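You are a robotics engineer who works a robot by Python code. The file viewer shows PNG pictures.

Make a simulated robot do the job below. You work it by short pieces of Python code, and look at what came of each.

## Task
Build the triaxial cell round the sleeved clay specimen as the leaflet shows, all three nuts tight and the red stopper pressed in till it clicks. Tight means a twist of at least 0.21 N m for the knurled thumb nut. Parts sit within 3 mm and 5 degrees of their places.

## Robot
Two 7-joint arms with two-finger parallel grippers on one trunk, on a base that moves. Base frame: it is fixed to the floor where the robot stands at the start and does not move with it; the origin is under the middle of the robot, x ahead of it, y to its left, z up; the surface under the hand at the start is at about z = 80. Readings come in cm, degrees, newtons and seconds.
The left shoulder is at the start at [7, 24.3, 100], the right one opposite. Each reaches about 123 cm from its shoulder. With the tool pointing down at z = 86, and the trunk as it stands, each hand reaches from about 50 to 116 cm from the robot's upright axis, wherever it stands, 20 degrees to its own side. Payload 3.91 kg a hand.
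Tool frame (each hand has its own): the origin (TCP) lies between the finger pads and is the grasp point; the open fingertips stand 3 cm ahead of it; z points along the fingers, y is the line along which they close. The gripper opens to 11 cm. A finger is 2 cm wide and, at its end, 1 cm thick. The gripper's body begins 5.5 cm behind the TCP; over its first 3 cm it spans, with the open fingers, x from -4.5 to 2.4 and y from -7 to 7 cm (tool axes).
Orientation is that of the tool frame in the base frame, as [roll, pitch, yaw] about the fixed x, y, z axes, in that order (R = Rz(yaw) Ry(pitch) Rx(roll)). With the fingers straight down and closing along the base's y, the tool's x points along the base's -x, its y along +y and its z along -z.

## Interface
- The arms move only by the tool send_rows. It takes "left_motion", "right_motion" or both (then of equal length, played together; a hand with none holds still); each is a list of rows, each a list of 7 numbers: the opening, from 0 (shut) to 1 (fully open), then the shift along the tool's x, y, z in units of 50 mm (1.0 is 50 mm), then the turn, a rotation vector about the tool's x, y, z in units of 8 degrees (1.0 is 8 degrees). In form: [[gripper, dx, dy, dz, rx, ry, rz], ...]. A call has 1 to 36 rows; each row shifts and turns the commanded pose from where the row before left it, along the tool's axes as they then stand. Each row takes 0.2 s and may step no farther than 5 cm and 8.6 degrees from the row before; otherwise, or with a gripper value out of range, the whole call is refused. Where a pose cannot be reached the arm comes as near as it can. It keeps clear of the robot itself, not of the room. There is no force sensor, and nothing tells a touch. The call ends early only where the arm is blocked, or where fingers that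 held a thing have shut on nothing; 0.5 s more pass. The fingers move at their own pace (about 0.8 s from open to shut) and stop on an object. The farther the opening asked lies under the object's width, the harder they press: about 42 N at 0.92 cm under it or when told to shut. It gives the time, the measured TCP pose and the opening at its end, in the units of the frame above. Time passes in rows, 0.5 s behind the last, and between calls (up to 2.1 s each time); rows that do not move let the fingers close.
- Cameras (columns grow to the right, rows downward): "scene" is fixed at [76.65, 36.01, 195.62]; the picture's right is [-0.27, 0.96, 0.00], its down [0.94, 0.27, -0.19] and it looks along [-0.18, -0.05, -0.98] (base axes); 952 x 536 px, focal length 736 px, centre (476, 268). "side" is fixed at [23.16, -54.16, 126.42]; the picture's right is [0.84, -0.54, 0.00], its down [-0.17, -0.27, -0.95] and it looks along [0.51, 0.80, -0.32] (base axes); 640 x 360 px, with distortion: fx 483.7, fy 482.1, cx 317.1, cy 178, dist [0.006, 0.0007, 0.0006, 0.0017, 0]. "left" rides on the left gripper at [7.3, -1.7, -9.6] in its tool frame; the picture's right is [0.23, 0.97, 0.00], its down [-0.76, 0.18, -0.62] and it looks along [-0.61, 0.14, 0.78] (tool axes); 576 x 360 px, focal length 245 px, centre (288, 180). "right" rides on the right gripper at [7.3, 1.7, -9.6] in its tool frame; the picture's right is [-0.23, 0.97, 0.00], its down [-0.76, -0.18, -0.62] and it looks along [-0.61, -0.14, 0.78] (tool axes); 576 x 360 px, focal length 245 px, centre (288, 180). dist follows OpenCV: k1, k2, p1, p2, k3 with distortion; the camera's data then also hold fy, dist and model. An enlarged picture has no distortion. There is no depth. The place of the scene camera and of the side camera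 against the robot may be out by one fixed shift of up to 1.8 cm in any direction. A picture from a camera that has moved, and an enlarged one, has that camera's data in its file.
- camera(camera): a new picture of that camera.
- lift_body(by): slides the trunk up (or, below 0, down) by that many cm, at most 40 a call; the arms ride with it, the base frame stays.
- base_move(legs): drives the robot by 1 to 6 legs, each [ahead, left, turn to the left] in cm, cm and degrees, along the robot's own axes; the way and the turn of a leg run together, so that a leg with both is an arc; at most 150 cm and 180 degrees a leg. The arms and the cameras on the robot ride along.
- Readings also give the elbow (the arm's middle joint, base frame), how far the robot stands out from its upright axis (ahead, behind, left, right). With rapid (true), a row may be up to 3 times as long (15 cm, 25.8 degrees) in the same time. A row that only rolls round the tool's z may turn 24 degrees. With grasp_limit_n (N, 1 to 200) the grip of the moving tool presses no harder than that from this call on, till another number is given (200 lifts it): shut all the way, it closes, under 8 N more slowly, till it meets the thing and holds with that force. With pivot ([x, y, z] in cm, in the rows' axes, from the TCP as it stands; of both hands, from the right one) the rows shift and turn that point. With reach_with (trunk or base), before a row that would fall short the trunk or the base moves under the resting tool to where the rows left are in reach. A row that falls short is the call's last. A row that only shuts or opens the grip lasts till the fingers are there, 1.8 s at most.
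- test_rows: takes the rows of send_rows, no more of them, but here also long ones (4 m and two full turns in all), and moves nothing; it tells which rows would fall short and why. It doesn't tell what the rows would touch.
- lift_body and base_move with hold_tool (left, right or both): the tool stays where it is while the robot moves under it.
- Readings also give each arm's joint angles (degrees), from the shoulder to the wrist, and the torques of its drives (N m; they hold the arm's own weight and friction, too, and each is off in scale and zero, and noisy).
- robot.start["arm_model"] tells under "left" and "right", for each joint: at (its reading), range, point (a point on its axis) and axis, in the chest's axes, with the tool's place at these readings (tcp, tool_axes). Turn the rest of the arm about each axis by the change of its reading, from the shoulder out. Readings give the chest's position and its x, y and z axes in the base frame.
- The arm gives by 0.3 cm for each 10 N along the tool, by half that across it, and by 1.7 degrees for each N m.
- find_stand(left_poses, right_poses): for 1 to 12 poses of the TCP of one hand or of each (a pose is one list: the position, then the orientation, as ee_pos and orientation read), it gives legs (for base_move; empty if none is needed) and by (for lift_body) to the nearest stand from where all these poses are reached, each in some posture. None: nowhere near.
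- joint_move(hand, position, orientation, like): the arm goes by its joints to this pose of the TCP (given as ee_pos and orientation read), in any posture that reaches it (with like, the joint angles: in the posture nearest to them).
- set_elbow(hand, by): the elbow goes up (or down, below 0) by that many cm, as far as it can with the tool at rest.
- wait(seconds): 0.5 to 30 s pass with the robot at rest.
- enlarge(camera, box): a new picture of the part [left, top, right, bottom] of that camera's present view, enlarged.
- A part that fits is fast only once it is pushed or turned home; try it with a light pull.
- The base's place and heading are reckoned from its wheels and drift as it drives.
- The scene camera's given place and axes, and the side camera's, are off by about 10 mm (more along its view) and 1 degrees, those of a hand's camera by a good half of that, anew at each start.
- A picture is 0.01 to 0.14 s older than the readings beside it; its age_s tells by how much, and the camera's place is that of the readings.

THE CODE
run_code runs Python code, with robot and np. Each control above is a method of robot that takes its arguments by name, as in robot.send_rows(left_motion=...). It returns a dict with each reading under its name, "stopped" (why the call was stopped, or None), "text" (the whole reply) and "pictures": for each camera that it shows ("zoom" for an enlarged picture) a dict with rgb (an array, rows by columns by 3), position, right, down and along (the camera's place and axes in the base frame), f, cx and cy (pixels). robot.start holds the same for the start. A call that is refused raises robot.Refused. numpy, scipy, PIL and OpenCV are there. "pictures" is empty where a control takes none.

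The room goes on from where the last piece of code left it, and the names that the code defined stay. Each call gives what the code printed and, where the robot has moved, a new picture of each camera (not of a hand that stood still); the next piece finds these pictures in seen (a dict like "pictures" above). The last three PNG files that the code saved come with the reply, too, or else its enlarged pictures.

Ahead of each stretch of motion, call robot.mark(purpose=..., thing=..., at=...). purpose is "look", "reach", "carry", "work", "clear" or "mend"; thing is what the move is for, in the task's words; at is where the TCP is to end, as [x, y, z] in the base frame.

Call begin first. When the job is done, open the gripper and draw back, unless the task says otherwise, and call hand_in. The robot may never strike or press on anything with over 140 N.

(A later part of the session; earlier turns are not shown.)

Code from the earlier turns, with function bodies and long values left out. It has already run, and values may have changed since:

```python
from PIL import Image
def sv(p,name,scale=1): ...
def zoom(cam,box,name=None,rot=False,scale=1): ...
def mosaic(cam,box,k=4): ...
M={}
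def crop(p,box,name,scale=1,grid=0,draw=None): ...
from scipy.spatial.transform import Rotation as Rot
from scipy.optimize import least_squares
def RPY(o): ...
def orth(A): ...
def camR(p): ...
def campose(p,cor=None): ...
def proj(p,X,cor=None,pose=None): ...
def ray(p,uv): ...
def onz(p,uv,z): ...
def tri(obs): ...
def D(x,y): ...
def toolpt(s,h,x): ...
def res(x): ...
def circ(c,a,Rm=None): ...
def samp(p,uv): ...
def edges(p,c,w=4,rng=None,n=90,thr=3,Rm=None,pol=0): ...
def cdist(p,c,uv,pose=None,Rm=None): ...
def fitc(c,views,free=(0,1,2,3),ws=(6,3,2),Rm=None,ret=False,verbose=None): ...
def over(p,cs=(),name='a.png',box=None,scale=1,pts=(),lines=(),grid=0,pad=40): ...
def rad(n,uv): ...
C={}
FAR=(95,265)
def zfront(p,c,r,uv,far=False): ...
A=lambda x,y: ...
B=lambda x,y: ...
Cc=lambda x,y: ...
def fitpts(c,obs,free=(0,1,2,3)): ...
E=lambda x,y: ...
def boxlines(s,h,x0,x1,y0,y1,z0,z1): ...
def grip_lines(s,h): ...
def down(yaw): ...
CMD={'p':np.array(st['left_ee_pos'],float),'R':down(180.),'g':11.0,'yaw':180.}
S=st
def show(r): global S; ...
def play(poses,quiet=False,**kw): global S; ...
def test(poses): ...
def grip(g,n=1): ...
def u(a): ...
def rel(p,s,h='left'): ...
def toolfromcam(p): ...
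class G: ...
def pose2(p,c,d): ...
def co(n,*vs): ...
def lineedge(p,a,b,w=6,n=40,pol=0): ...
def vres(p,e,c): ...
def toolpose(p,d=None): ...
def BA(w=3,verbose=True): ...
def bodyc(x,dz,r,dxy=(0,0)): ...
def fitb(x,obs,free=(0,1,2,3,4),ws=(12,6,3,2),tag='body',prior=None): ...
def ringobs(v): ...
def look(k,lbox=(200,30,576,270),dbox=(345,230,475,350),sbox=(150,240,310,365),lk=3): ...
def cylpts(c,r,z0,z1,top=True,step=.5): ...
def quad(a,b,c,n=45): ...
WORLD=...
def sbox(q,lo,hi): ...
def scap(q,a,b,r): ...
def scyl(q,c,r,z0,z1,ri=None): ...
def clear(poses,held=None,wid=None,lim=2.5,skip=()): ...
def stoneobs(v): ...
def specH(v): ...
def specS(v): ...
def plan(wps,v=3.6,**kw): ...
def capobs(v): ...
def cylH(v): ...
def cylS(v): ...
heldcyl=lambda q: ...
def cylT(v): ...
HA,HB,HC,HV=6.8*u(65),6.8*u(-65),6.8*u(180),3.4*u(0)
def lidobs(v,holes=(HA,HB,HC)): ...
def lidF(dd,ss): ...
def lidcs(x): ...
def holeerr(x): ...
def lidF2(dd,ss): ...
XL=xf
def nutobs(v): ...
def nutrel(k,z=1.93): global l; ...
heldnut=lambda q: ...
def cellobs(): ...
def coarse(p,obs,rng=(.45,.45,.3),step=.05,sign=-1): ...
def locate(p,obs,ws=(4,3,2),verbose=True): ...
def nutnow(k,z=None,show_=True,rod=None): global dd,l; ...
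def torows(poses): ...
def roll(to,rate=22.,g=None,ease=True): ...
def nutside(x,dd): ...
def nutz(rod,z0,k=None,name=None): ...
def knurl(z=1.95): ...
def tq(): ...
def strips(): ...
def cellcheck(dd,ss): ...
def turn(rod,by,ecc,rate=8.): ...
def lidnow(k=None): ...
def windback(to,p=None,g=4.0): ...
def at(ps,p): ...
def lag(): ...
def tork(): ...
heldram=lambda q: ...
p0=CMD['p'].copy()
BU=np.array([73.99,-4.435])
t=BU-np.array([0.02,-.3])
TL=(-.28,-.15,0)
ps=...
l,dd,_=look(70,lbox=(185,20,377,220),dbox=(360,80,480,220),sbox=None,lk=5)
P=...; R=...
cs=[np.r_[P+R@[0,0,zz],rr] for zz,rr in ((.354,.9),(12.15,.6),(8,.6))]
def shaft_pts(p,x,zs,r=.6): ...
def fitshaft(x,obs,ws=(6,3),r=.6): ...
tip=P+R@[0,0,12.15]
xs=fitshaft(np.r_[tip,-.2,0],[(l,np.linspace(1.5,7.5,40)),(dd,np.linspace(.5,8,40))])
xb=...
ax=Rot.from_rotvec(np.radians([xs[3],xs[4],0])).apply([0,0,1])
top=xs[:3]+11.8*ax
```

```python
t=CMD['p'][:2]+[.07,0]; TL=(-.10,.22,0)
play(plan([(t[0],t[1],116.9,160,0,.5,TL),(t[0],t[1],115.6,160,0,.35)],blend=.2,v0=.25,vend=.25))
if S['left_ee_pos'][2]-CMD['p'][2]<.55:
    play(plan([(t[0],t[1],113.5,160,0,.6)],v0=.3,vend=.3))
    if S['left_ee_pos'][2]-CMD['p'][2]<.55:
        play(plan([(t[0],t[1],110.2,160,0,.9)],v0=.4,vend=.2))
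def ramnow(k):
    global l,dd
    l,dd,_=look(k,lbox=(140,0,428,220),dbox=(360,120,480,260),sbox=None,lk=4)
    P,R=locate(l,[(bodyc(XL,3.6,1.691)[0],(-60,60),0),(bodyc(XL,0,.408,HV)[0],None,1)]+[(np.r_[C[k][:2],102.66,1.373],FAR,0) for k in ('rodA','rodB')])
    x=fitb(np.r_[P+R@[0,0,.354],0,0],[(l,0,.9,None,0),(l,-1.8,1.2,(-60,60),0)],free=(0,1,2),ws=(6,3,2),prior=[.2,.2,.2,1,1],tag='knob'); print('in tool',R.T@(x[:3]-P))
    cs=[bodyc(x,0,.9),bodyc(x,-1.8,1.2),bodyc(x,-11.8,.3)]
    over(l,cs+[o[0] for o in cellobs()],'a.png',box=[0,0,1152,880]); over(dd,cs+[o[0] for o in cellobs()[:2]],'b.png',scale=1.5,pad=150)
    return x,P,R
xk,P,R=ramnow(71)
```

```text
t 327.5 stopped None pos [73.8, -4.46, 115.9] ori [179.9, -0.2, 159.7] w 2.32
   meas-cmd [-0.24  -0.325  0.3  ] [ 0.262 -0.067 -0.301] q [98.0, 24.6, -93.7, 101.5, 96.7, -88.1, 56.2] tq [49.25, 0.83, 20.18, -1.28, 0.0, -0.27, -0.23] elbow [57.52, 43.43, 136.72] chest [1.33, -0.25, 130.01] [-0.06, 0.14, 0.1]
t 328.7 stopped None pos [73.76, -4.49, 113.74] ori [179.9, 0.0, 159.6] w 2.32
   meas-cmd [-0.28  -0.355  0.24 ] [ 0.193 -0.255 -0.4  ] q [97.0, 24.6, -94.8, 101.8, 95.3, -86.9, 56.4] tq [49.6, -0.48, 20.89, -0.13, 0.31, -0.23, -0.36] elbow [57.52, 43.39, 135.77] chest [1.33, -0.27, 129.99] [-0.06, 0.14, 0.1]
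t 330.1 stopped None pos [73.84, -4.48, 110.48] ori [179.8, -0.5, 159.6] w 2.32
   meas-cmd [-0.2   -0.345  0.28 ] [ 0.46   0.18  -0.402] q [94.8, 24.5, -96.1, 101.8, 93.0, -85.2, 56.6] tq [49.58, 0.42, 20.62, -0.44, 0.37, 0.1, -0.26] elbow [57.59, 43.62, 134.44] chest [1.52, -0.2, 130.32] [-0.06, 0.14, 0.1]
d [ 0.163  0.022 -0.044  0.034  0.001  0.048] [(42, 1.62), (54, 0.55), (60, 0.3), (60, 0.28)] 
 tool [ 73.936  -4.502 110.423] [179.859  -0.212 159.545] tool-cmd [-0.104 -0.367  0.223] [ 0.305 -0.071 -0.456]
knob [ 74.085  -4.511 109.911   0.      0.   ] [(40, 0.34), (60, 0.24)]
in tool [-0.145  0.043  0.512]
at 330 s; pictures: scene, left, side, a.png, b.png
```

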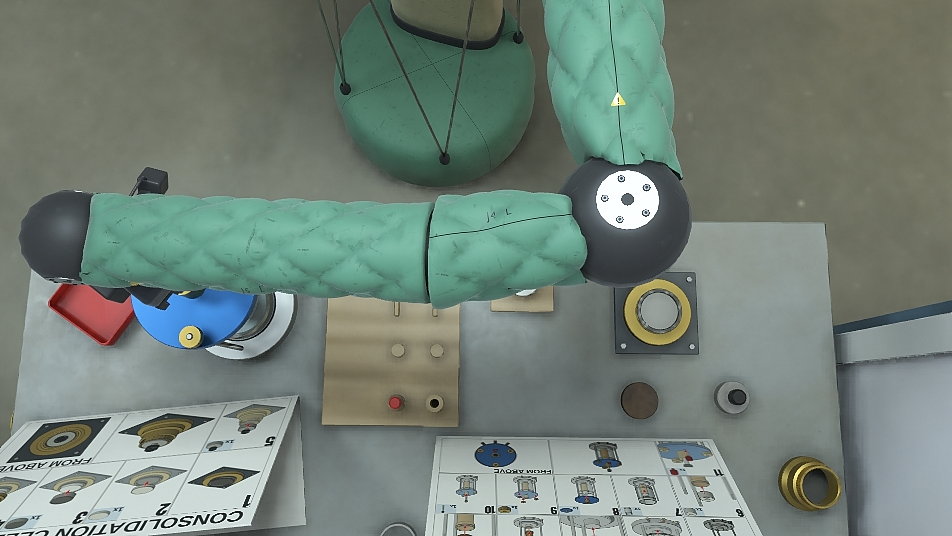

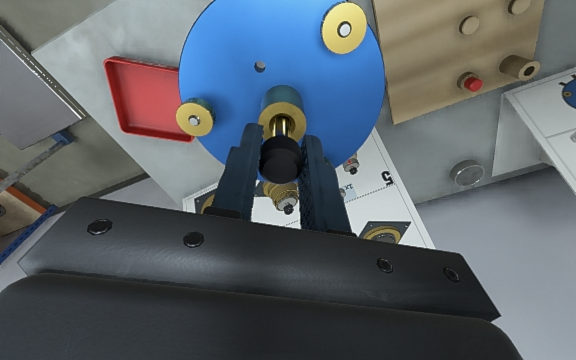

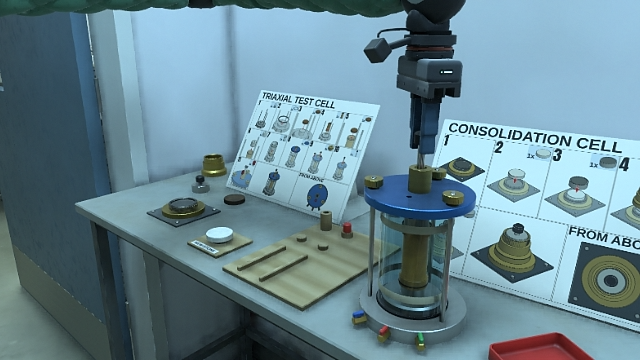

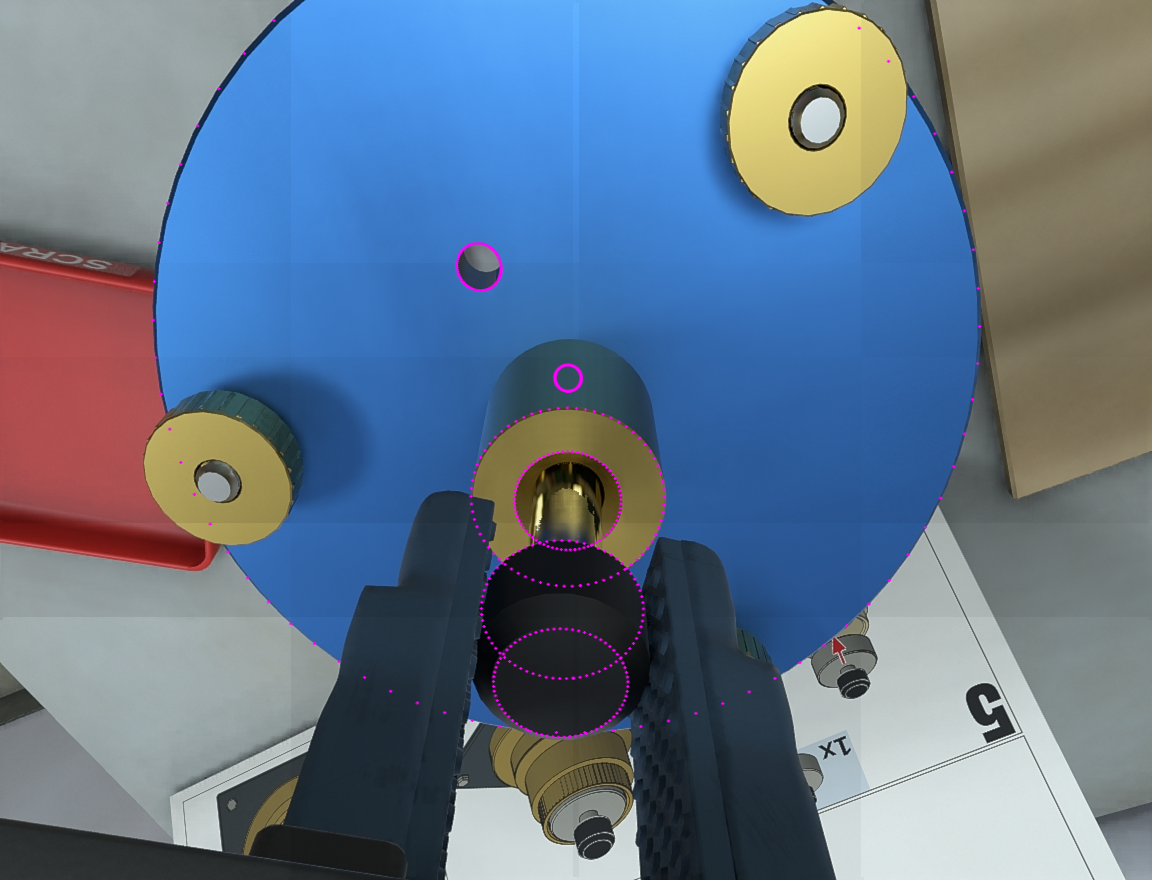

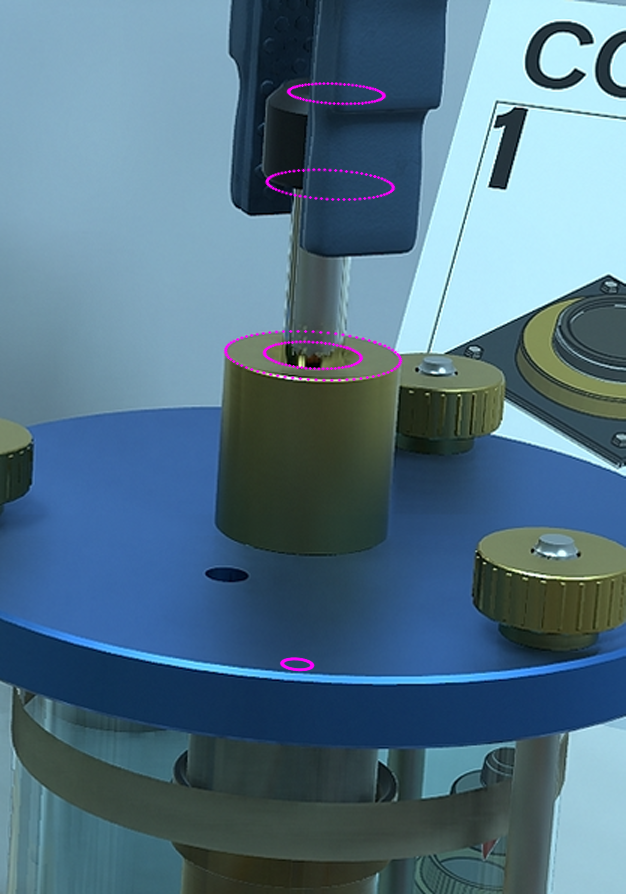

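```python
t=t+[.06,.04]
play(plan([(t[0],t[1],109.75,160,0,.2,(-.2,.15,0))],v0=.15,vend=.1))
robot.mark(purpose='clear',thing='ram',at=[float(t[0]),float(t[1]),114.5])
play(grip(3.8))
dd=mosaic('side',(385,105,465,195),6); M['D72']=dd
x=fitb(np.r_[74.0,-4.43,109.62,0,0],[(dd,-1.8,1.2,(-85,-30),0),(dd,0,.9,(-170,-20),0)],free=(2,),ws=(8,4,2),tag='knob')
over(dd,[bodyc(x,0,.9),bodyc(x,-1.8,1.2)]+[o[0] for o in cellobs()[:2]],'b.png',scale=2.5,pad=60)
print([k for k in M if k[0]=='L'], {k:v for k,v in C.items() if 'cap' in k})
```

```text
t 331.1 stopped None pos [73.95, -4.41, 110.0] ori [-179.9, -0.3, 159.7] w 2.32
   meas-cmd [-0.15  -0.315  0.25 ] [ 0.209  0.166 -0.3  ] q [94.4, 24.5, -96.1, 101.6, 92.8, -84.9, 56.4] tq [49.33, 0.25, 20.02, -0.67, -0.19, -0.18, -0.38] elbow [57.46, 43.56, 134.15] chest [1.49, -0.21, 130.32] [-0.06, 0.14, 0.1]
t 331.6 stopped None pos [73.93, -4.29, 109.98] ori [-179.6, -0.1, 159.7] w 3.83
   meas-cmd [-0.17  -0.195  0.23 ] [-0.141  0.081 -0.3  ] q [94.2, 24.8, -96.0, 101.8, 92.7, -84.6, 56.4] tq [48.28, 0.9, 19.46, -0.08, -0.04, -0.17, -0.31] elbow [57.64, 43.72, 133.86] chest [1.49, -0.2, 130.32] [-0.06, 0.14, 0.1]
knob [ 74.     -4.43  109.768   0.      0.   ] [(56, 0.41), (29, 0.47)]
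['L0', 'L1', 'L1b', 'L2', 'L3', 'L4', 'L5', 'L6', 'L7', 'L8', 'L9', 'L10', 'L11', 'L12', 'L13', 'L14', 'L15', 'L16', 'L17', 'L18', 'L19', 'L20', 'L21', 'L22', 'L23', 'L24', 'L25', 'L26', 'L27', 'L28', 'L31', 'L32', 'L33', 'L35', 'L36', 'L37', 'L38', 'L39', 'L40', 'L41', 'L42', 'L43', 'L44', 'L45', 'L46', 'L47', 'L48', 'L49', 'L50', 'L51', 'L52', 'L53', 'L54', 'L55', 'L56', 'L57', 'L58', 'L59', 'L60', 'L61', 'L62', 'L63', 'L64', 'L65', 'L66', 'L67', 'L68', 'L69', 'L70', 'L71'] {'capd': array([76.209, 14.179, 83.636,  0.647]), 'cap': array([76.107, 14.223, 83.361,  1.907]), 'capt': array([76.209, 14.179, 83.636,  1.7  ]), 'capo': array([76.209, 14.179, 83.44 ,  1.9  ])}
at 332 s; pictures: scene, left, side, b.png
```

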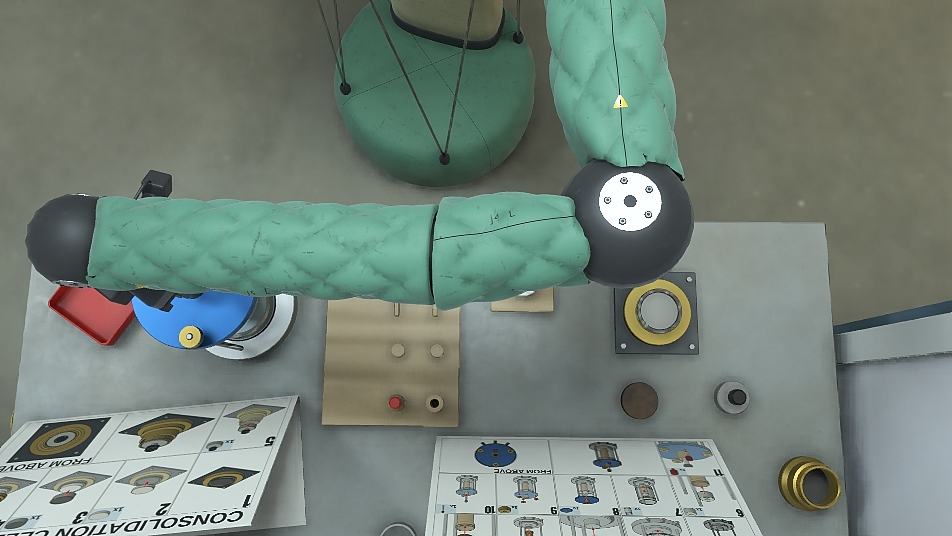

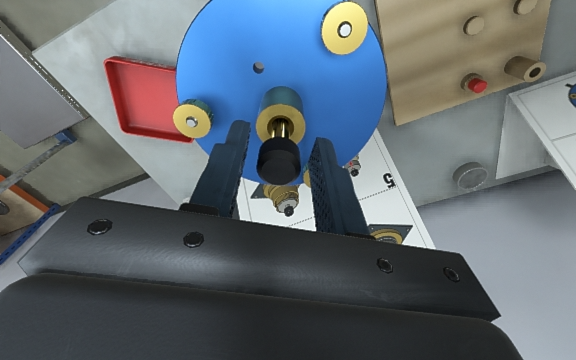

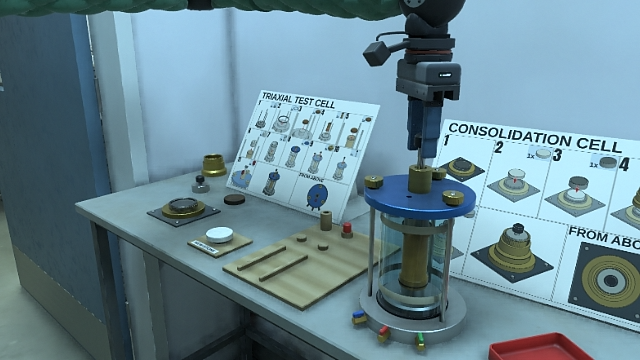

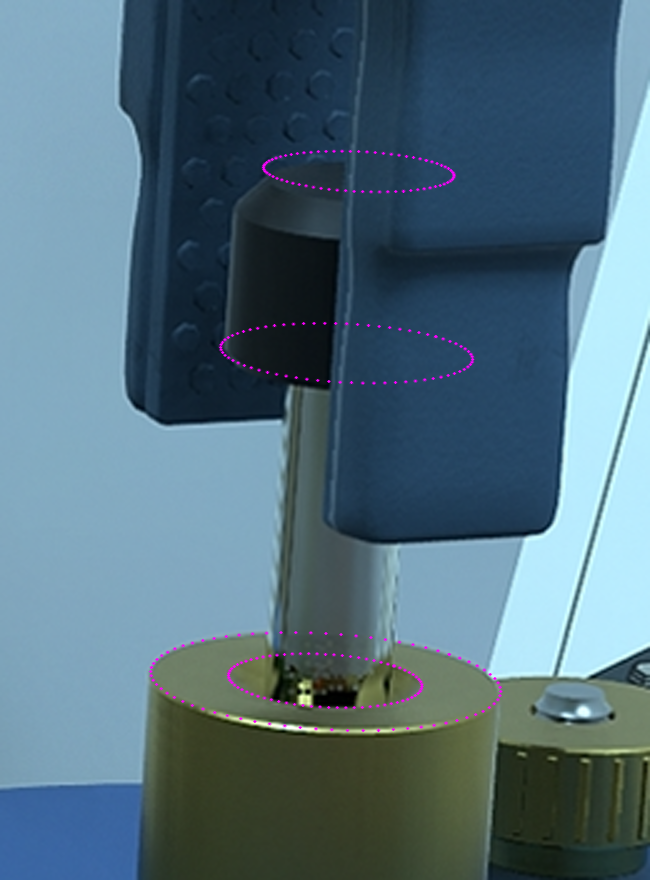

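```python
for k in M:
    if k[0]=='L' and 'S' in M[k] and M[k]['S'].get('time_s',999)<125: print(k,M[k]['S']['time_s'],M[k]['S']['left_ee_pos'],M[k]['S']['left_width'],M[k]['rgb'].shape)
```

```text
L0 0.0 [65.14, 45.19, 105.35] 11.01 (810, 1728, 3)
L1 9.3 [58.75, 19.15, 87.14] 2.9 (810, 1728, 3)
L2 10.4 [58.95, 19.41, 84.6] 2.21 (720, 1128, 3)
L3 17.3 [69.24, -6.78, 108.09] 0.68 (720, 1128, 3)
L4 20.0 [69.01, -6.19, 88.43] 0.68 (720, 1128, 3)
L5 20.9 [69.14, -6.49, 86.83] 0.68 (720, 1128, 3)
L6 21.9 [69.05, -6.44, 86.76] 2.18 (720, 1128, 3)
L7 27.1 [72.02, 27.05, 86.33] 5.26 (720, 1128, 3)
L8 36.5 [74.02, -4.4, 90.18] 3.67 (720, 1128, 3)
L9 38.0 [73.87, -4.5, 88.9] 4.98 (720, 1128, 3)
L10 42.2 [82.78, 16.46, 94.78] 6.26 (720, 1128, 3)
L11 42.2 [82.78, 16.46, 94.78] 6.26 (720, 1128, 3)
L12 43.8 [81.71, 19.32, 92.43] 5.97 (720, 1128, 3)
L13 50.4 [73.78, -4.49, 98.84] 4.5 (720, 1128, 3)
L14 52.3 [74.0, -4.47, 96.7] 4.5 (720, 1128, 3)
L15 53.3 [73.93, -4.48, 96.77] 5.67 (720, 1128, 3)
L16 57.0 [70.09, 12.12, 85.58] 5.4 (720, 1128, 3)
L17 60.0 [70.07, 12.2, 84.12] 3.64 (360, 576, 3)
L18 64.2 [74.0, -4.39, 99.78] 3.64 (720, 1128, 3)
L19 65.8 [73.86, -4.54, 98.8] 5.02 (720, 1128, 3)
L20 65.8 [73.86, -4.54, 98.8] 5.02 (720, 1128, 3)
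L21 69.2 [76.02, 14.21, 87.47] 5.32 (720, 1128, 3)
L22 76.6 [73.99, -4.58, 100.6] 3.66 (720, 1128, 3)
L23 78.1 [73.67, -4.55, 99.31] 3.66 (720, 1128, 3)
L24 78.6 [73.96, -4.49, 99.31] 4.93 (720, 1128, 3)
L25 83.5 [67.15, 41.56, 100.83] 2.58 (720, 1128, 3)
L26 86.1 [67.16, 41.85, 95.92] 0.61 (720, 1128, 3)
L27 92.8 [69.21, -6.3, 120.7] 0.6 (720, 1128, 3)
L28 96.2 [69.18, -6.37, 100.33] 0.6 (720, 1128, 3)
L31 105.7 [47.93, 75.73, 89.79] 5.11 (720, 1128, 3)
L32 108.3 [47.91, 76.1, 85.47] 3.36 (720, 1128, 3)
L33 115.6 [73.77, -4.74, 111.59] 3.35 (720, 1128, 3)
L35 116.9 [74.02, -4.21, 108.86] 3.37 (720, 1128, 3)
L36 118.3 [73.8, -4.57, 107.74] 3.34 (720, 1128, 3)
L37 120.0 [73.92, -4.46, 106.42] 3.34 (720, 1128, 3)
L38 121.6 [73.84, -4.32, 106.3] 3.28 (720, 1128, 3)
L39 122.8 [73.82, -4.39, 105.25] 3.28 (720, 1128, 3)
at 332 s; pictures: none, as the robot has not moved
```

```python
a=M['L21']['rgb'][270:520,410:680]; b=M['L24']['rgb'][340:590,410:680]
im=np.concatenate([a,b],1).astype(np.uint8); Image.fromarray(im).resize((1620,750),Image.BICUBIC).save('a.png')
over(M['D24'],[np.array([73.95,-4.41,97.85,1.7])],'b.png',scale=4,pad=50)
over(M['D25'],[np.array([73.95,-4.41,97.85,1.7])],'c.png',scale=4,pad=50) if 'D25' in M and 0<proj(M['D25'],[73.95,-4.41,97.85])[0]<M['D25']['rgb'].shape[1] else None
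```

```text
at 332 s; pictures: a.png, b.png
```

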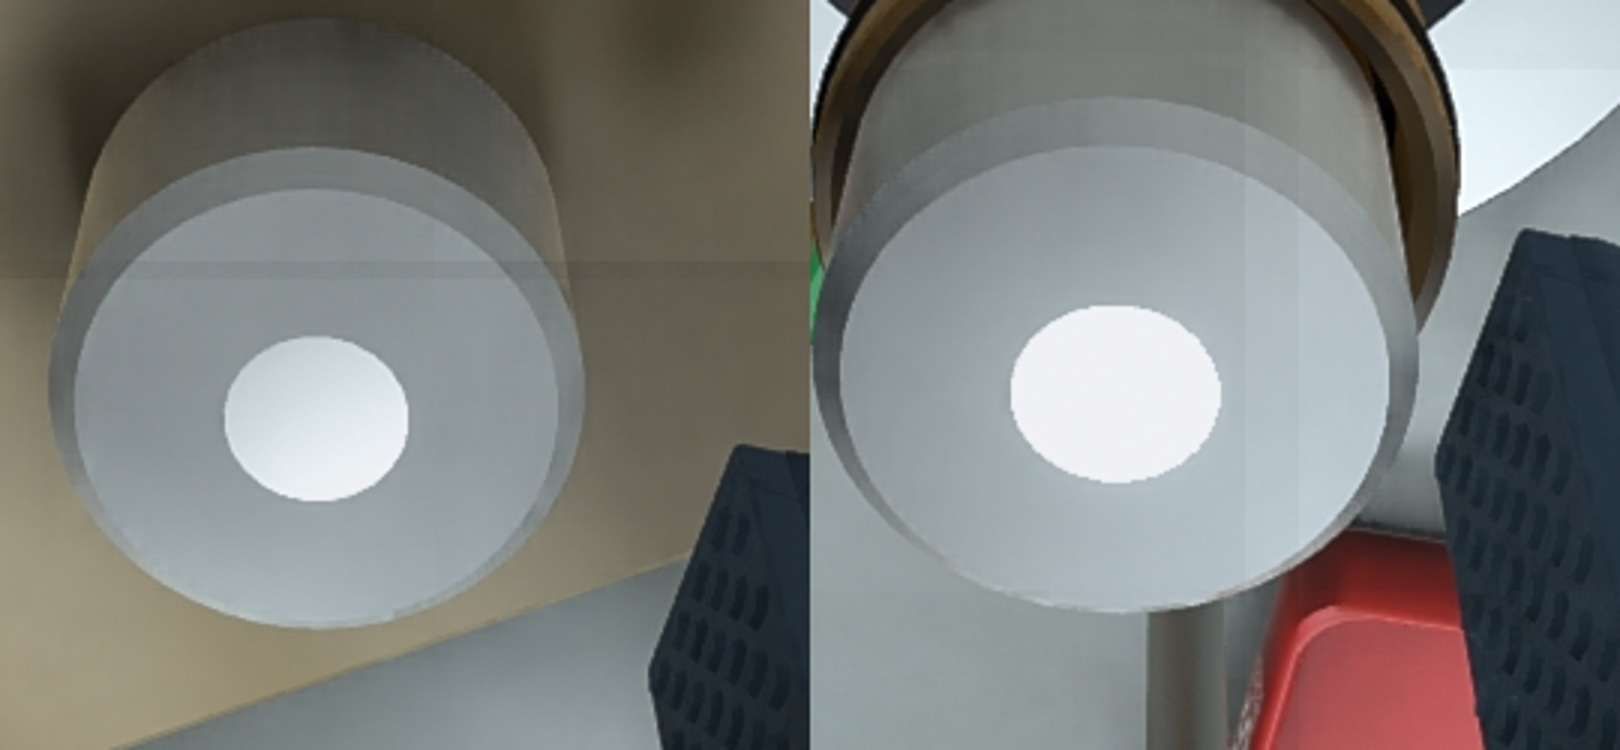

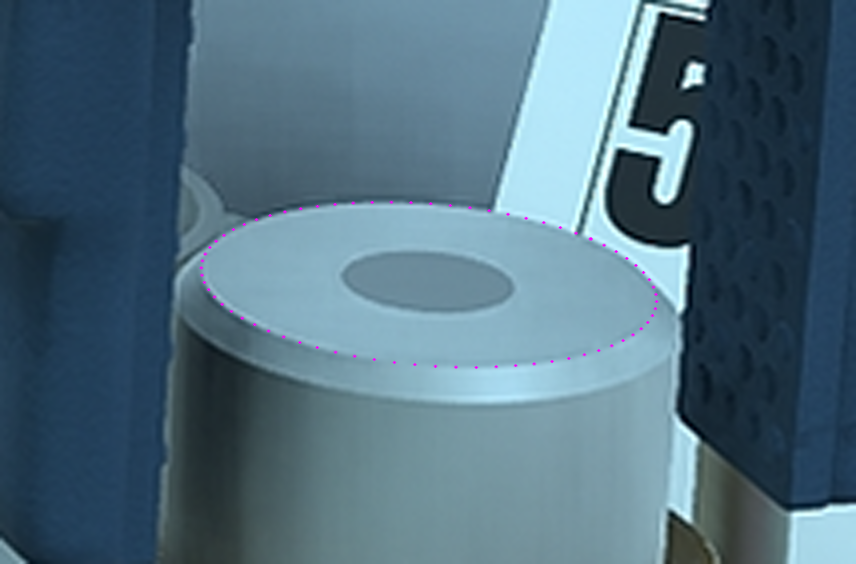

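```python
WORLD['ram']=np.concatenate([cylpts([74.0,-4.43],1.2,107.9,109.7),cylpts([74.0,-4.43],.6,104.6,108)])
YS=202.; LEAN=12.; KS=np.array([-np.sin(np.radians(YS)),np.cos(np.radians(YS)),0])*LEAN; US=np.array([np.cos(np.radians(YS)),np.sin(np.radians(YS)),0])
n=C['stop']; OB=np.array([.16,-.32,.25]); gp=n[:3]+.53*US+[0,0,1.84]; tgt=gp-OB+[0,0,2.3]; p0=CMD['p'].copy()
ps=plan([(p0[0],p0[1],114.6,162,3.8),(tgt[0]-1,tgt[1]-4,112,195,3.6,None,tuple(KS*.8)),(tgt[0],tgt[1],97,YS,3.4,None,tuple(KS)),(tgt[0],tgt[1],91,YS,3.4),(*tgt,YS,3.4,1.3)],blend=[1.5,8,3,1],acc=.8)
b=clear(ps,lim=6); test(ps)
if min([v[0] for k,v in b.items()]+[9])>.3:
    robot.mark(purpose='reach',thing='red stopper',at=[float(a) for a in gp])
    play(ps)
    l,dd,ss=look(73,lbox=(100,0,476,240),dbox=(320,110,495,350),sbox=(100,215,310,365))
    P,R=locate(l,[(C['stop'],None,0),(np.r_[n[:2],82.03,.9],(-70,70),0)])
    over(l,[C['stop'],np.r_[n[:2],82.03,.9]],'a.png',box=[0,0,1128,720]); print(R.T@(n[:3]-P),P-gp)
    x=fitb(np.r_[74.0,-4.43,109.7,0,0],[(dd,-1.8,1.2,(-80,80),0),(dd,0,.9,None,0),(ss,0,.9,None,0)],free=(0,1,2),ws=(6,4,2),tag='ram knob')
    over(ss,[C['plate'],C['rodA'],C['rodB'],C['rodC'],bodyc(x,0,.9)]+list(lidcs(XL)),'b.png')
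    over(dd,[bodyc(x,0,.9),bodyc(x,-1.8,1.2),C['plate']],'c.png',box=[0,0,875,1200])
```

```text
19 rows; clearance {'rodA': (5.57, 'tip', 0), 'rodC': (5.65, 'tip', 0), 'lid': (5.98, 'tip', 0), 'bush': (2.4, 'tip', 0), 'nutB': (5.84, 'tip', 0), 'nutA': (5.17, 'tip', 0), 'nutC': (5.24, 'tip', 0), 'ram': (0.31, 'tip', 2), 'rhand': (5.06, 'ball', 2), 'ramh': (1.62, 'tip', 18), 'stop': (1.0, 'tip', 18), 'stoph': (2.6, 'tip', 18)}
19 rows: every row is in reach
t 336.9 stopped None pos [80.76, 23.16, 87.97] ori [-179.8, 12.0, -158.5] w 3.53
   meas-cmd [ 0.057 -0.432  0.258] [-0.182 -0.072 -0.542] q [82.8, 44.4, -105.4, 99.8, 67.7, -68.7, 83.8] tq [44.74, 3.68, 18.55, 2.98, -0.1, -0.27, -0.25] elbow [47.81, 59.35, 124.74] chest [1.49, 0.11, 130.59] [-0.06, 0.14, 0.1]
d [-0.025 -0.182 -0.09  -0.034  0.045 -0.006] [(56, 0.26), (60, 0.23)] 
 tool [80.764 23.121 88.079] [-179.96    12.017 -158.506] tool-cmd [ 0.061 -0.471  0.367] [-0.03  -0.031 -0.514]
[0.224 0.112 4.305] [-0.099 -0.151  2.417]
ram knob [ 74.042  -4.434 109.663   0.      0.   ] [(48, 0.79), (57, 0.46), (60, 0.23)]
at 337 s; pictures: scene, left, side, a.png, b.png, c.png
```

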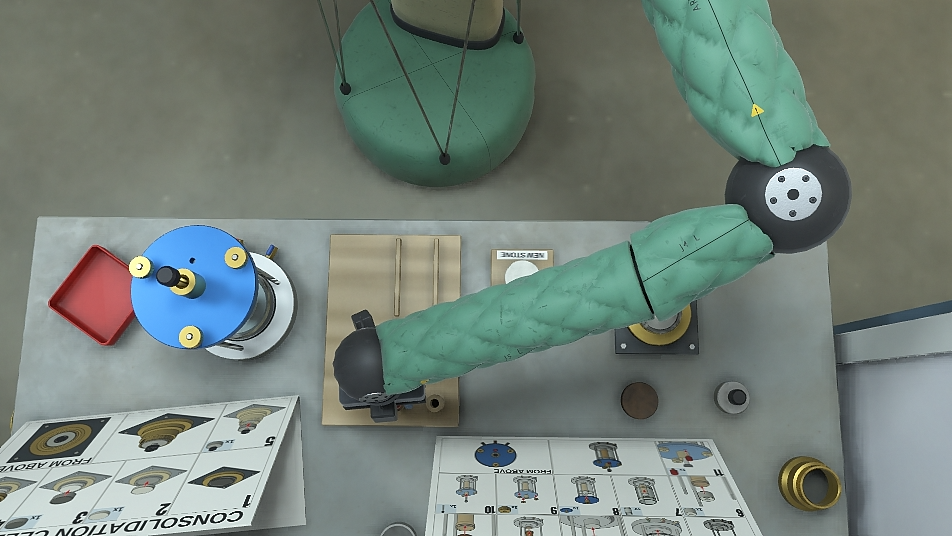

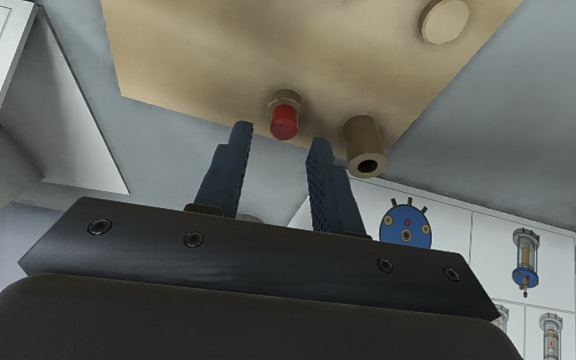

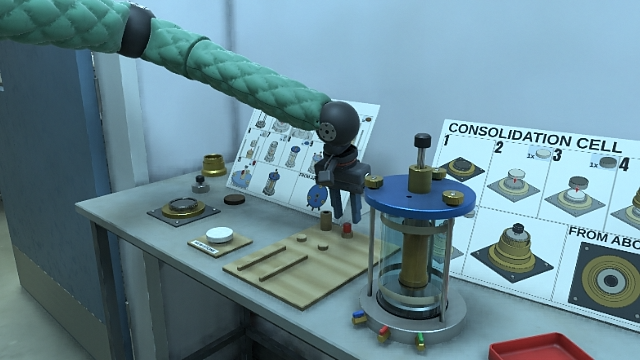

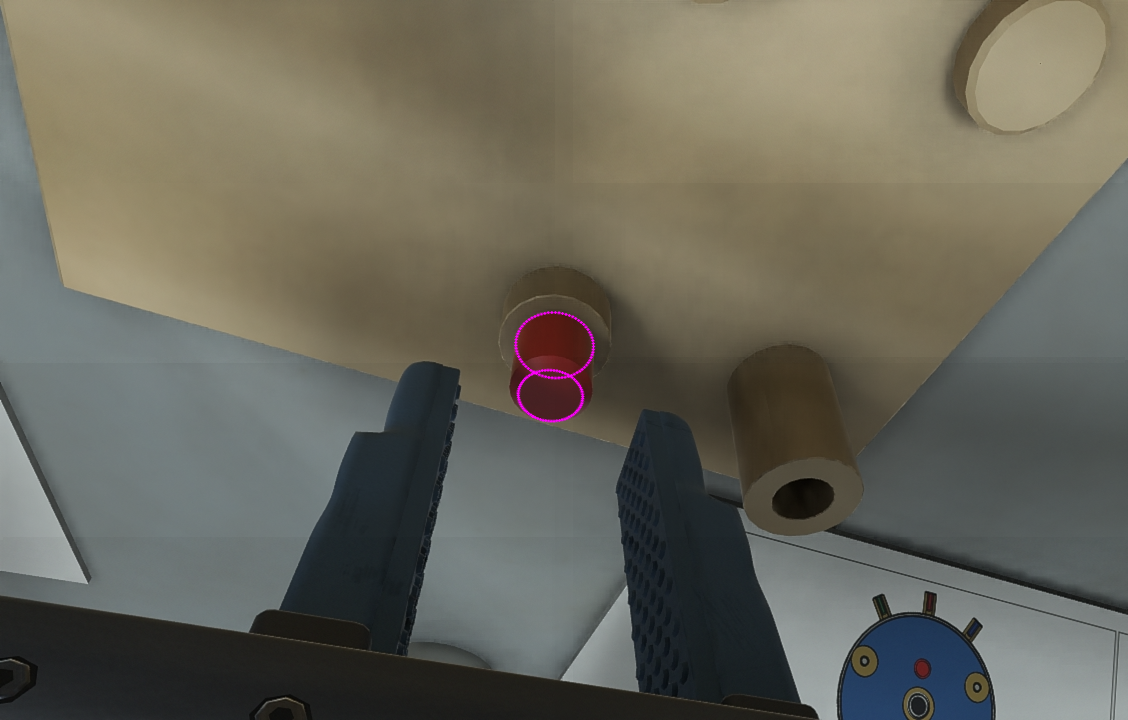

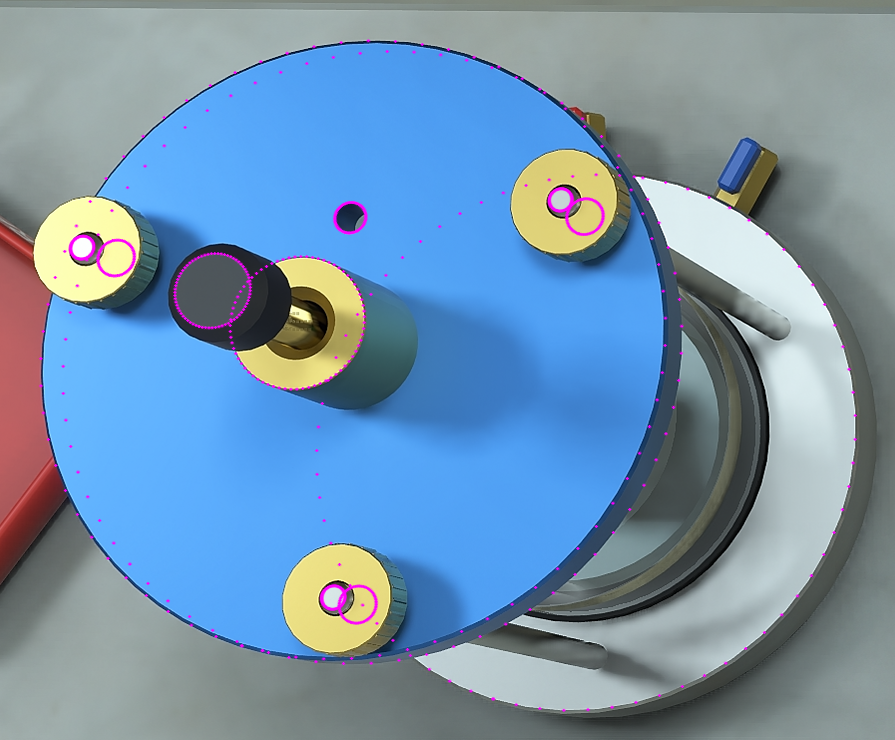

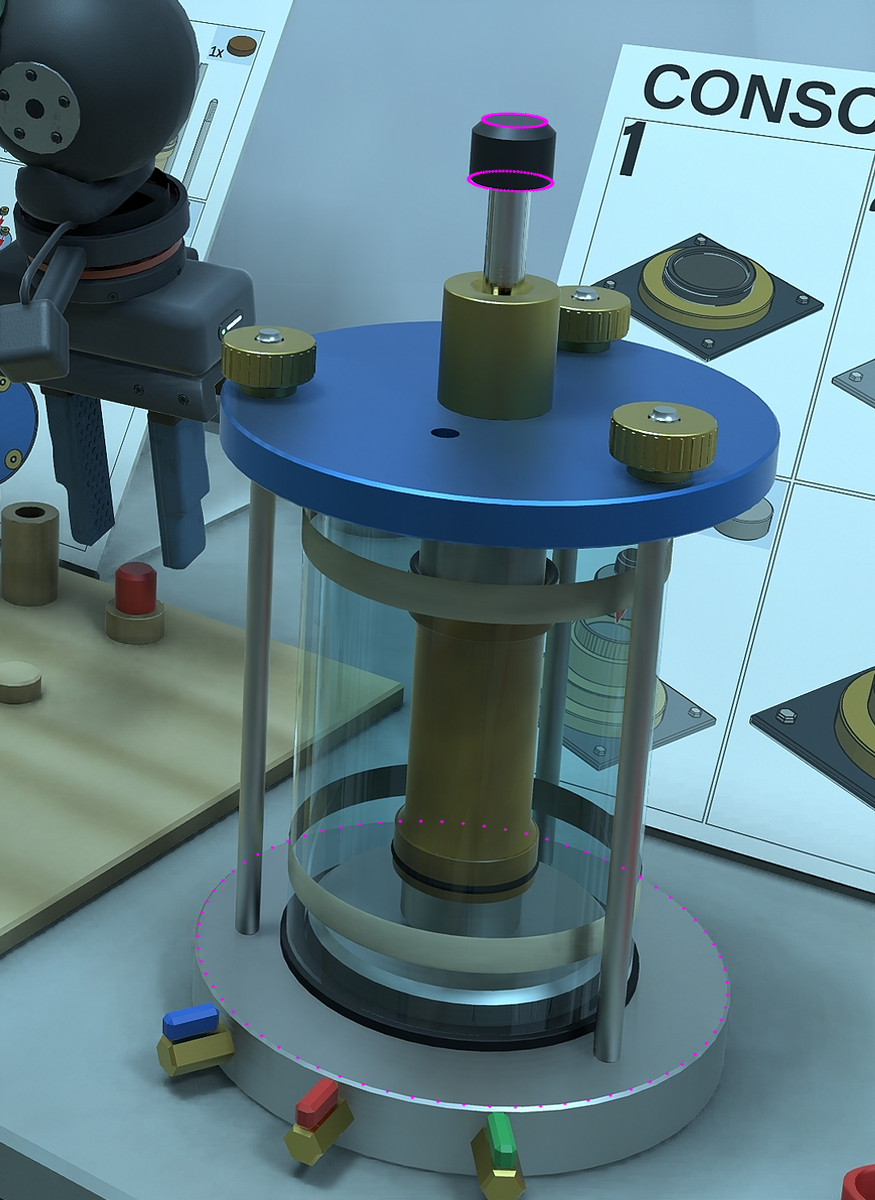

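```python
OB=np.array([.09,-.43,.32]); tgt=gp-OB
ps=plan([(*tgt,YS,3.0,1.0)]); clear(ps)
play(ps+[(ps[-1][0],ps[-1][1],0,YS)],grasp_limit_n=200)
def stopobs(v): return [(v,0,.7,None,0),(v,-1.79,.9,(-60,60),0),(v,-.2,.9,(-60,60),0)]
l,dd,_=look(74,lbox=(205,80,365,200),dbox=(315,195,379,245),sbox=None,lk=6)
P,R=toolpose(l); x0=np.r_[P+n[:3]-gp,0,0]
x0[:3]+=coarse(l,[(bodyc(x0,0,.7)[0],),(bodyc(x0,-1.79,.9)[0],(-60,60))],rng=(.25,.25,.25),step=.05,sign=1)
x=fitb(x0,stopobs(l),ws=(8,4,2),prior=[1,1,.3,1,1]); RS=R.T@(x[:3]-P); print('in tool',RS,'wanted',R.T@(n[:3]-gp))
over(l,[bodyc(x,0,.7),bodyc(x,-1.79,.9)],'a.png',box=[0,0,960,720]); over(dd,[C['stop'],np.r_[n[:2],82.03,.9]],'b.png',scale=3,pad=120)
```

```text
3 rows; clearance {'ramh': (1.25, 'finger', 2), 'stop': (0.17, 'tip', 2), 'stoph': (0.26, 'tip', 2)}
t 338.3 stopped None pos [80.82, 23.39, 85.58] ori [-179.8, 11.9, -158.5] w 1.62
   meas-cmd [ 0.047 -0.312  0.238] [-0.219  0.02  -0.541] q [81.9, 43.7, -106.7, 98.3, 67.2, -66.8, 83.8] tq [45.14, 3.42, 18.17, 2.32, 0.0, -0.21, -0.39] elbow [47.93, 58.94, 123.12] chest [1.36, -0.02, 130.23] [-0.06, 0.14, 0.1]
body [81.334 23.719 83.866 -0.878 -1.03 ] [(60, 0.25), (59, 0.25), (24, 0.26)]
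in tool [-0.045  0.031  1.856] wanted [-0.138  0.012  1.91 ]
at 338 s; pictures: scene, left, side, a.png, b.png
```

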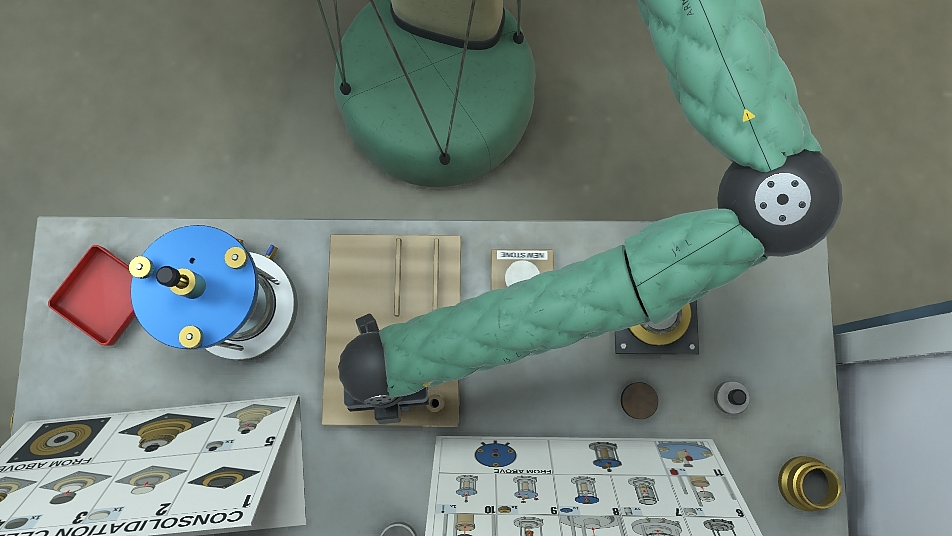

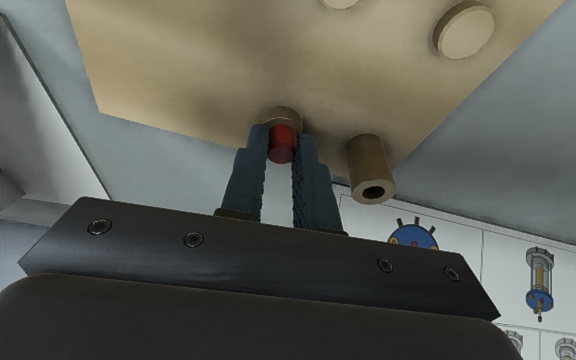

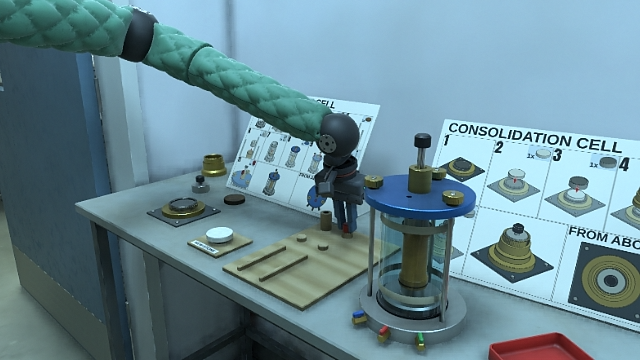

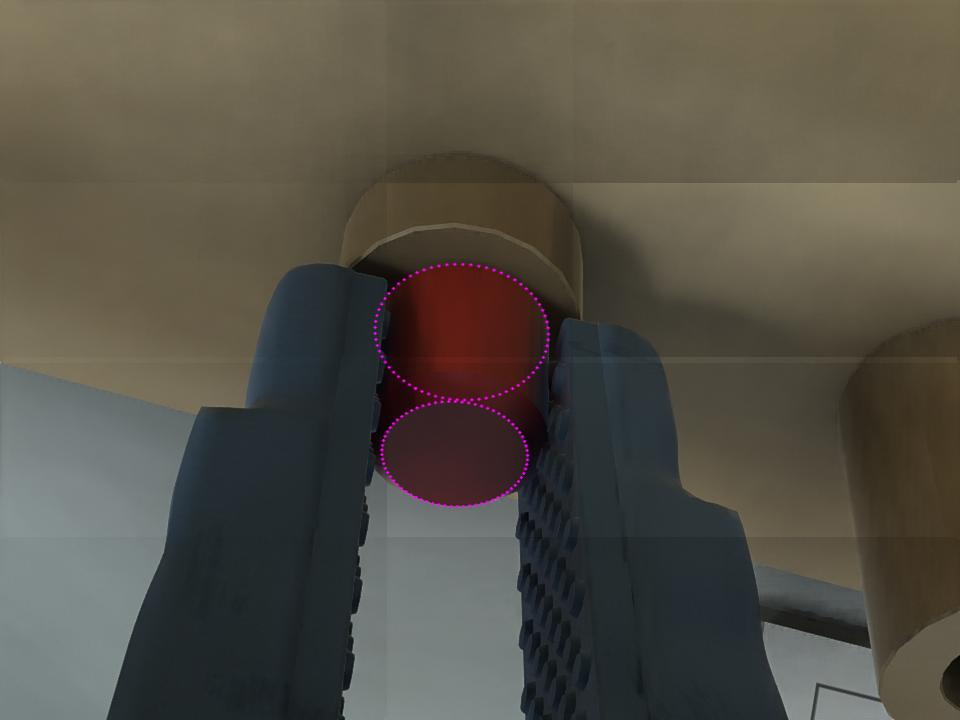

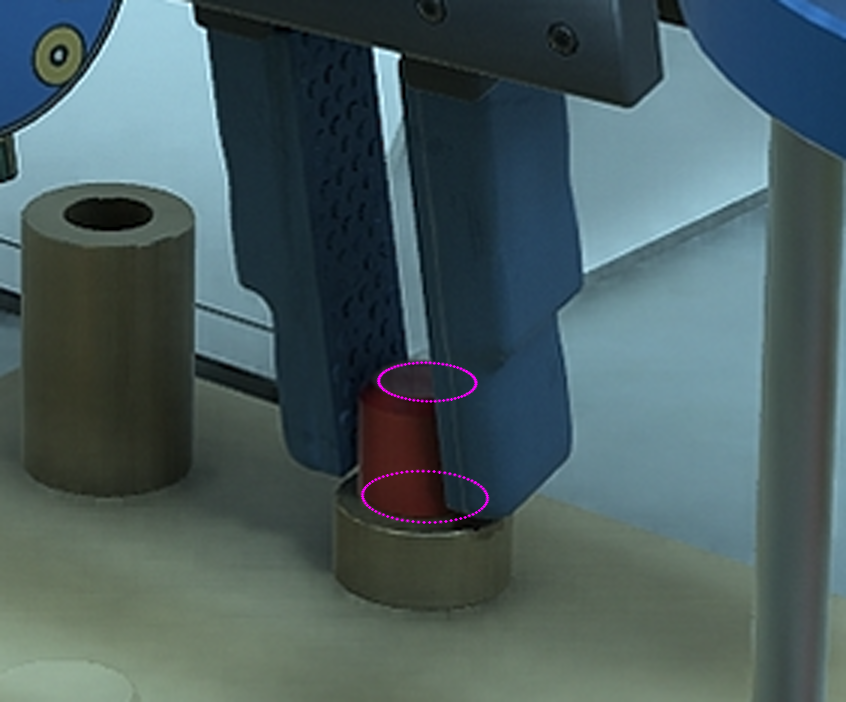

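```python
WORLD.pop('stop',None)
VT=np.array(bodyc(XL,0,.408,HV)[0][:3]); 
VT=fitb(np.r_[VT,0,0],[(M['D73'],0,.408,None,1),(M['S73'],0,.408,None,1)],free=(0,1,2),ws=(4,2),tag='vent')[:3]
Rc=CMD['R'].copy(); off=Rc@RS; print('stopper top from TCP',off)
heldstop=lambda q:np.minimum(scyl(q@Rc.T-off,(0,0),.9,-1.8,0),scyl(q@Rc.T-off,(0,0),.4,-3.0,-1.8))
OV=np.array([-.04,-.33,.22]); t=VT[:2]-off[:2]-OV[:2]; p0=CMD['p'].copy(); TL=tuple(KS+[-.2,-.1,0])
ps=plan([(p0[0],p0[1],88.2,YS,0,1.2),(p0[0]-1,p0[1]-.5,95,YS,0),(69.5,6,109.6,YS,0,None,TL),(t[0]-.9,t[1]+.3,109.0,YS,0,2.6),(t[0],t[1],107.4,YS,0,1.3),(t[0],t[1],106.3,YS,0,.7)],blend=[1,3,6,1.5,.5],acc=.7)
b=clear(ps,held=heldstop,wid=1.7,lim=6,skip=('stoph',)); test(ps)
if min([v[0] for k,v in b.items()]+[9])>.6:
    robot.mark(purpose='carry',thing='red stopper',at=[float(t[0]),float(t[1]),104.65])
    play(ps)
    l,dd,_=look(75,lbox=(140,50,428,230),dbox=(368,158,458,208),sbox=None,lk=5)
    P,R=toolpose(l); x0=np.r_[P+R@RS,0,0]
    cs=[bodyc(x0,0,.7),bodyc(x0,-1.79,.9),bodyc(x0,-3,.4),np.r_[VT,.408]]
    over(l,cs,'a.png',box=[0,0,1440,900]); over(dd,cs,'b.png',scale=4,pad=60)
```

```text
vent [ 70.842  -5.697 101.046   0.      0.   ] [(60, 0.24), (60, 0.18)]
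stopper top from TCP [ 0.387  0.19  -1.807]
19 rows; clearance {'ramh': (1.93, 'finger', 0), 'post': (5.98, 'held', 0), 'lid': (0.44, 'held', 18), 'nutB': (1.74, 'held', 14), 'rodB': (1.58, 'held', 13), 'ram': (1.17, 'finger', 14), 'cyl': (2.22, 'held', 18), 'bush': (0.46, 'tip', 18), 'nutA': (3.31, 'tip', 18), 'rodA': (4.27, 'tip', 18), 'cap': (3.76, 'held', 18), 'spec': (5.88, 'held', 18)}
19 rows: every row is in reach
at 338 s; pictures: scene, side
```

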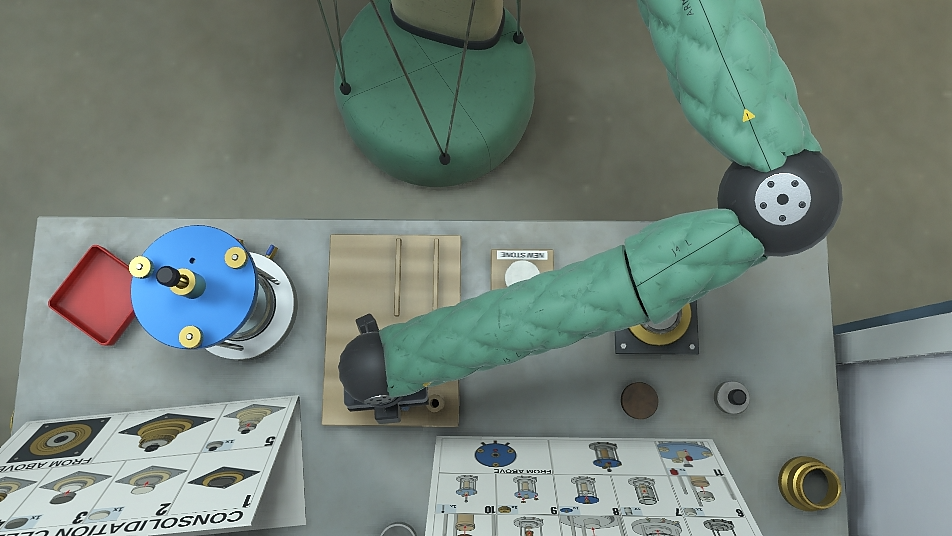

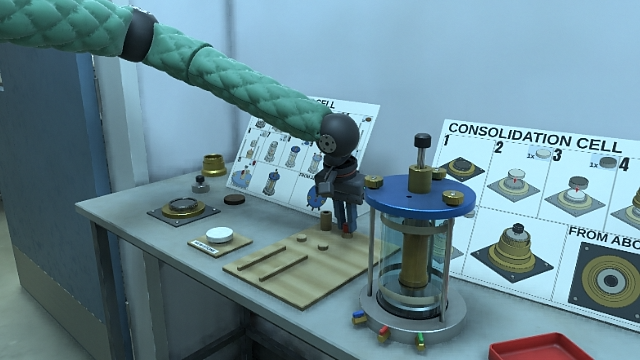

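```python
ps=plan([(p0[0],p0[1],88.2,YS,0,1.2),(p0[0]-1,p0[1]-.5,95,YS,0),(69.0,6,109.9,YS,0,None,TL),(t[0]-1.2,t[1]+.2,109.2,YS,0,2.6),(t[0],t[1],107.5,YS,0,1.2),(t[0],t[1],106.35,YS,0,.6)],blend=[1,3,6,1.5,.5],acc=.7,vend=.25)
tr=[(a[0]+OV,a[1],a[2],a[3]) for a in ps]
b=clear(tr,held=heldstop,wid=1.7,lim=4,skip=('stoph',)); test(ps)
clear(tr+[(np.r_[tr[-1][0][:2],104.45],)+tr[-1][1:]],wid=1.7,lim=4,skip=('stoph',))
if min([v[0] for k,v in b.items()]+[9])>.5:
    robot.mark(purpose='carry',thing='red stopper',at=[float(t[0]),float(t[1]),104.65])
    play(ps)
    l,dd,_=look(75,lbox=(140,50,428,230),dbox=(368,158,458,208),sbox=None,lk=5)
    P,R=toolpose(l); x0=np.r_[P+R@RS,0,0]
    cs=[bodyc(x0,0,.7),bodyc(x0,-1.79,.9),bodyc(x0,-3,.4),np.r_[VT,.408]]
    over(l,cs,'a.png',box=[0,0,1440,900]); over(dd,cs,'b.png',scale=4,pad=60)
```

```text
20 rows; clearance {'ramh': (2.04, 'finger', 0), 'lid': (0.71, 'held', 19), 'nutB': (2.23, 'held', 14), 'rodB': (2.03, 'held', 14), 'ram': (1.54, 'finger', 15), 'bush': (0.67, 'tip', 19), 'cyl': (2.37, 'held', 19), 'nutA': (3.12, 'tip', 19)}
20 rows: every row is in reach
21 rows; clearance {'ramh': (2.04, 'finger', 0), 'nutB': (2.73, 'finger', 20), 'rodB': (3.57, 'finger', 20), 'ram': (1.42, 'box', 20), 'bush': (0.67, 'tip', 19), 'lid': (0.28, 'tip', 20), 'nutA': (2.75, 'finger', 20), 'cyl': (1.68, 'tip', 20), 'rodA': (3.6, 'finger', 20), 'cap': (3.87, 'tip', 20)}
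t 343.4 stopped None pos [70.36, -5.82, 106.63] ori [-179.9, 11.9, -158.5] w 1.62
   meas-cmd [-0.136 -0.264  0.28 ] [ 0.071  0.155 -0.498] q [93.1, 23.0, -98.5, 109.3, 78.3, -85.8, 108.8] tq [47.11, 2.05, 19.37, 0.82, -0.13, -0.12, -0.34] elbow [58.18, 42.01, 132.58] chest [1.52, -0.29, 130.36] [-0.06, 0.14, 0.1]
at 343 s; pictures: scene, left, side, a.png, b.png
```

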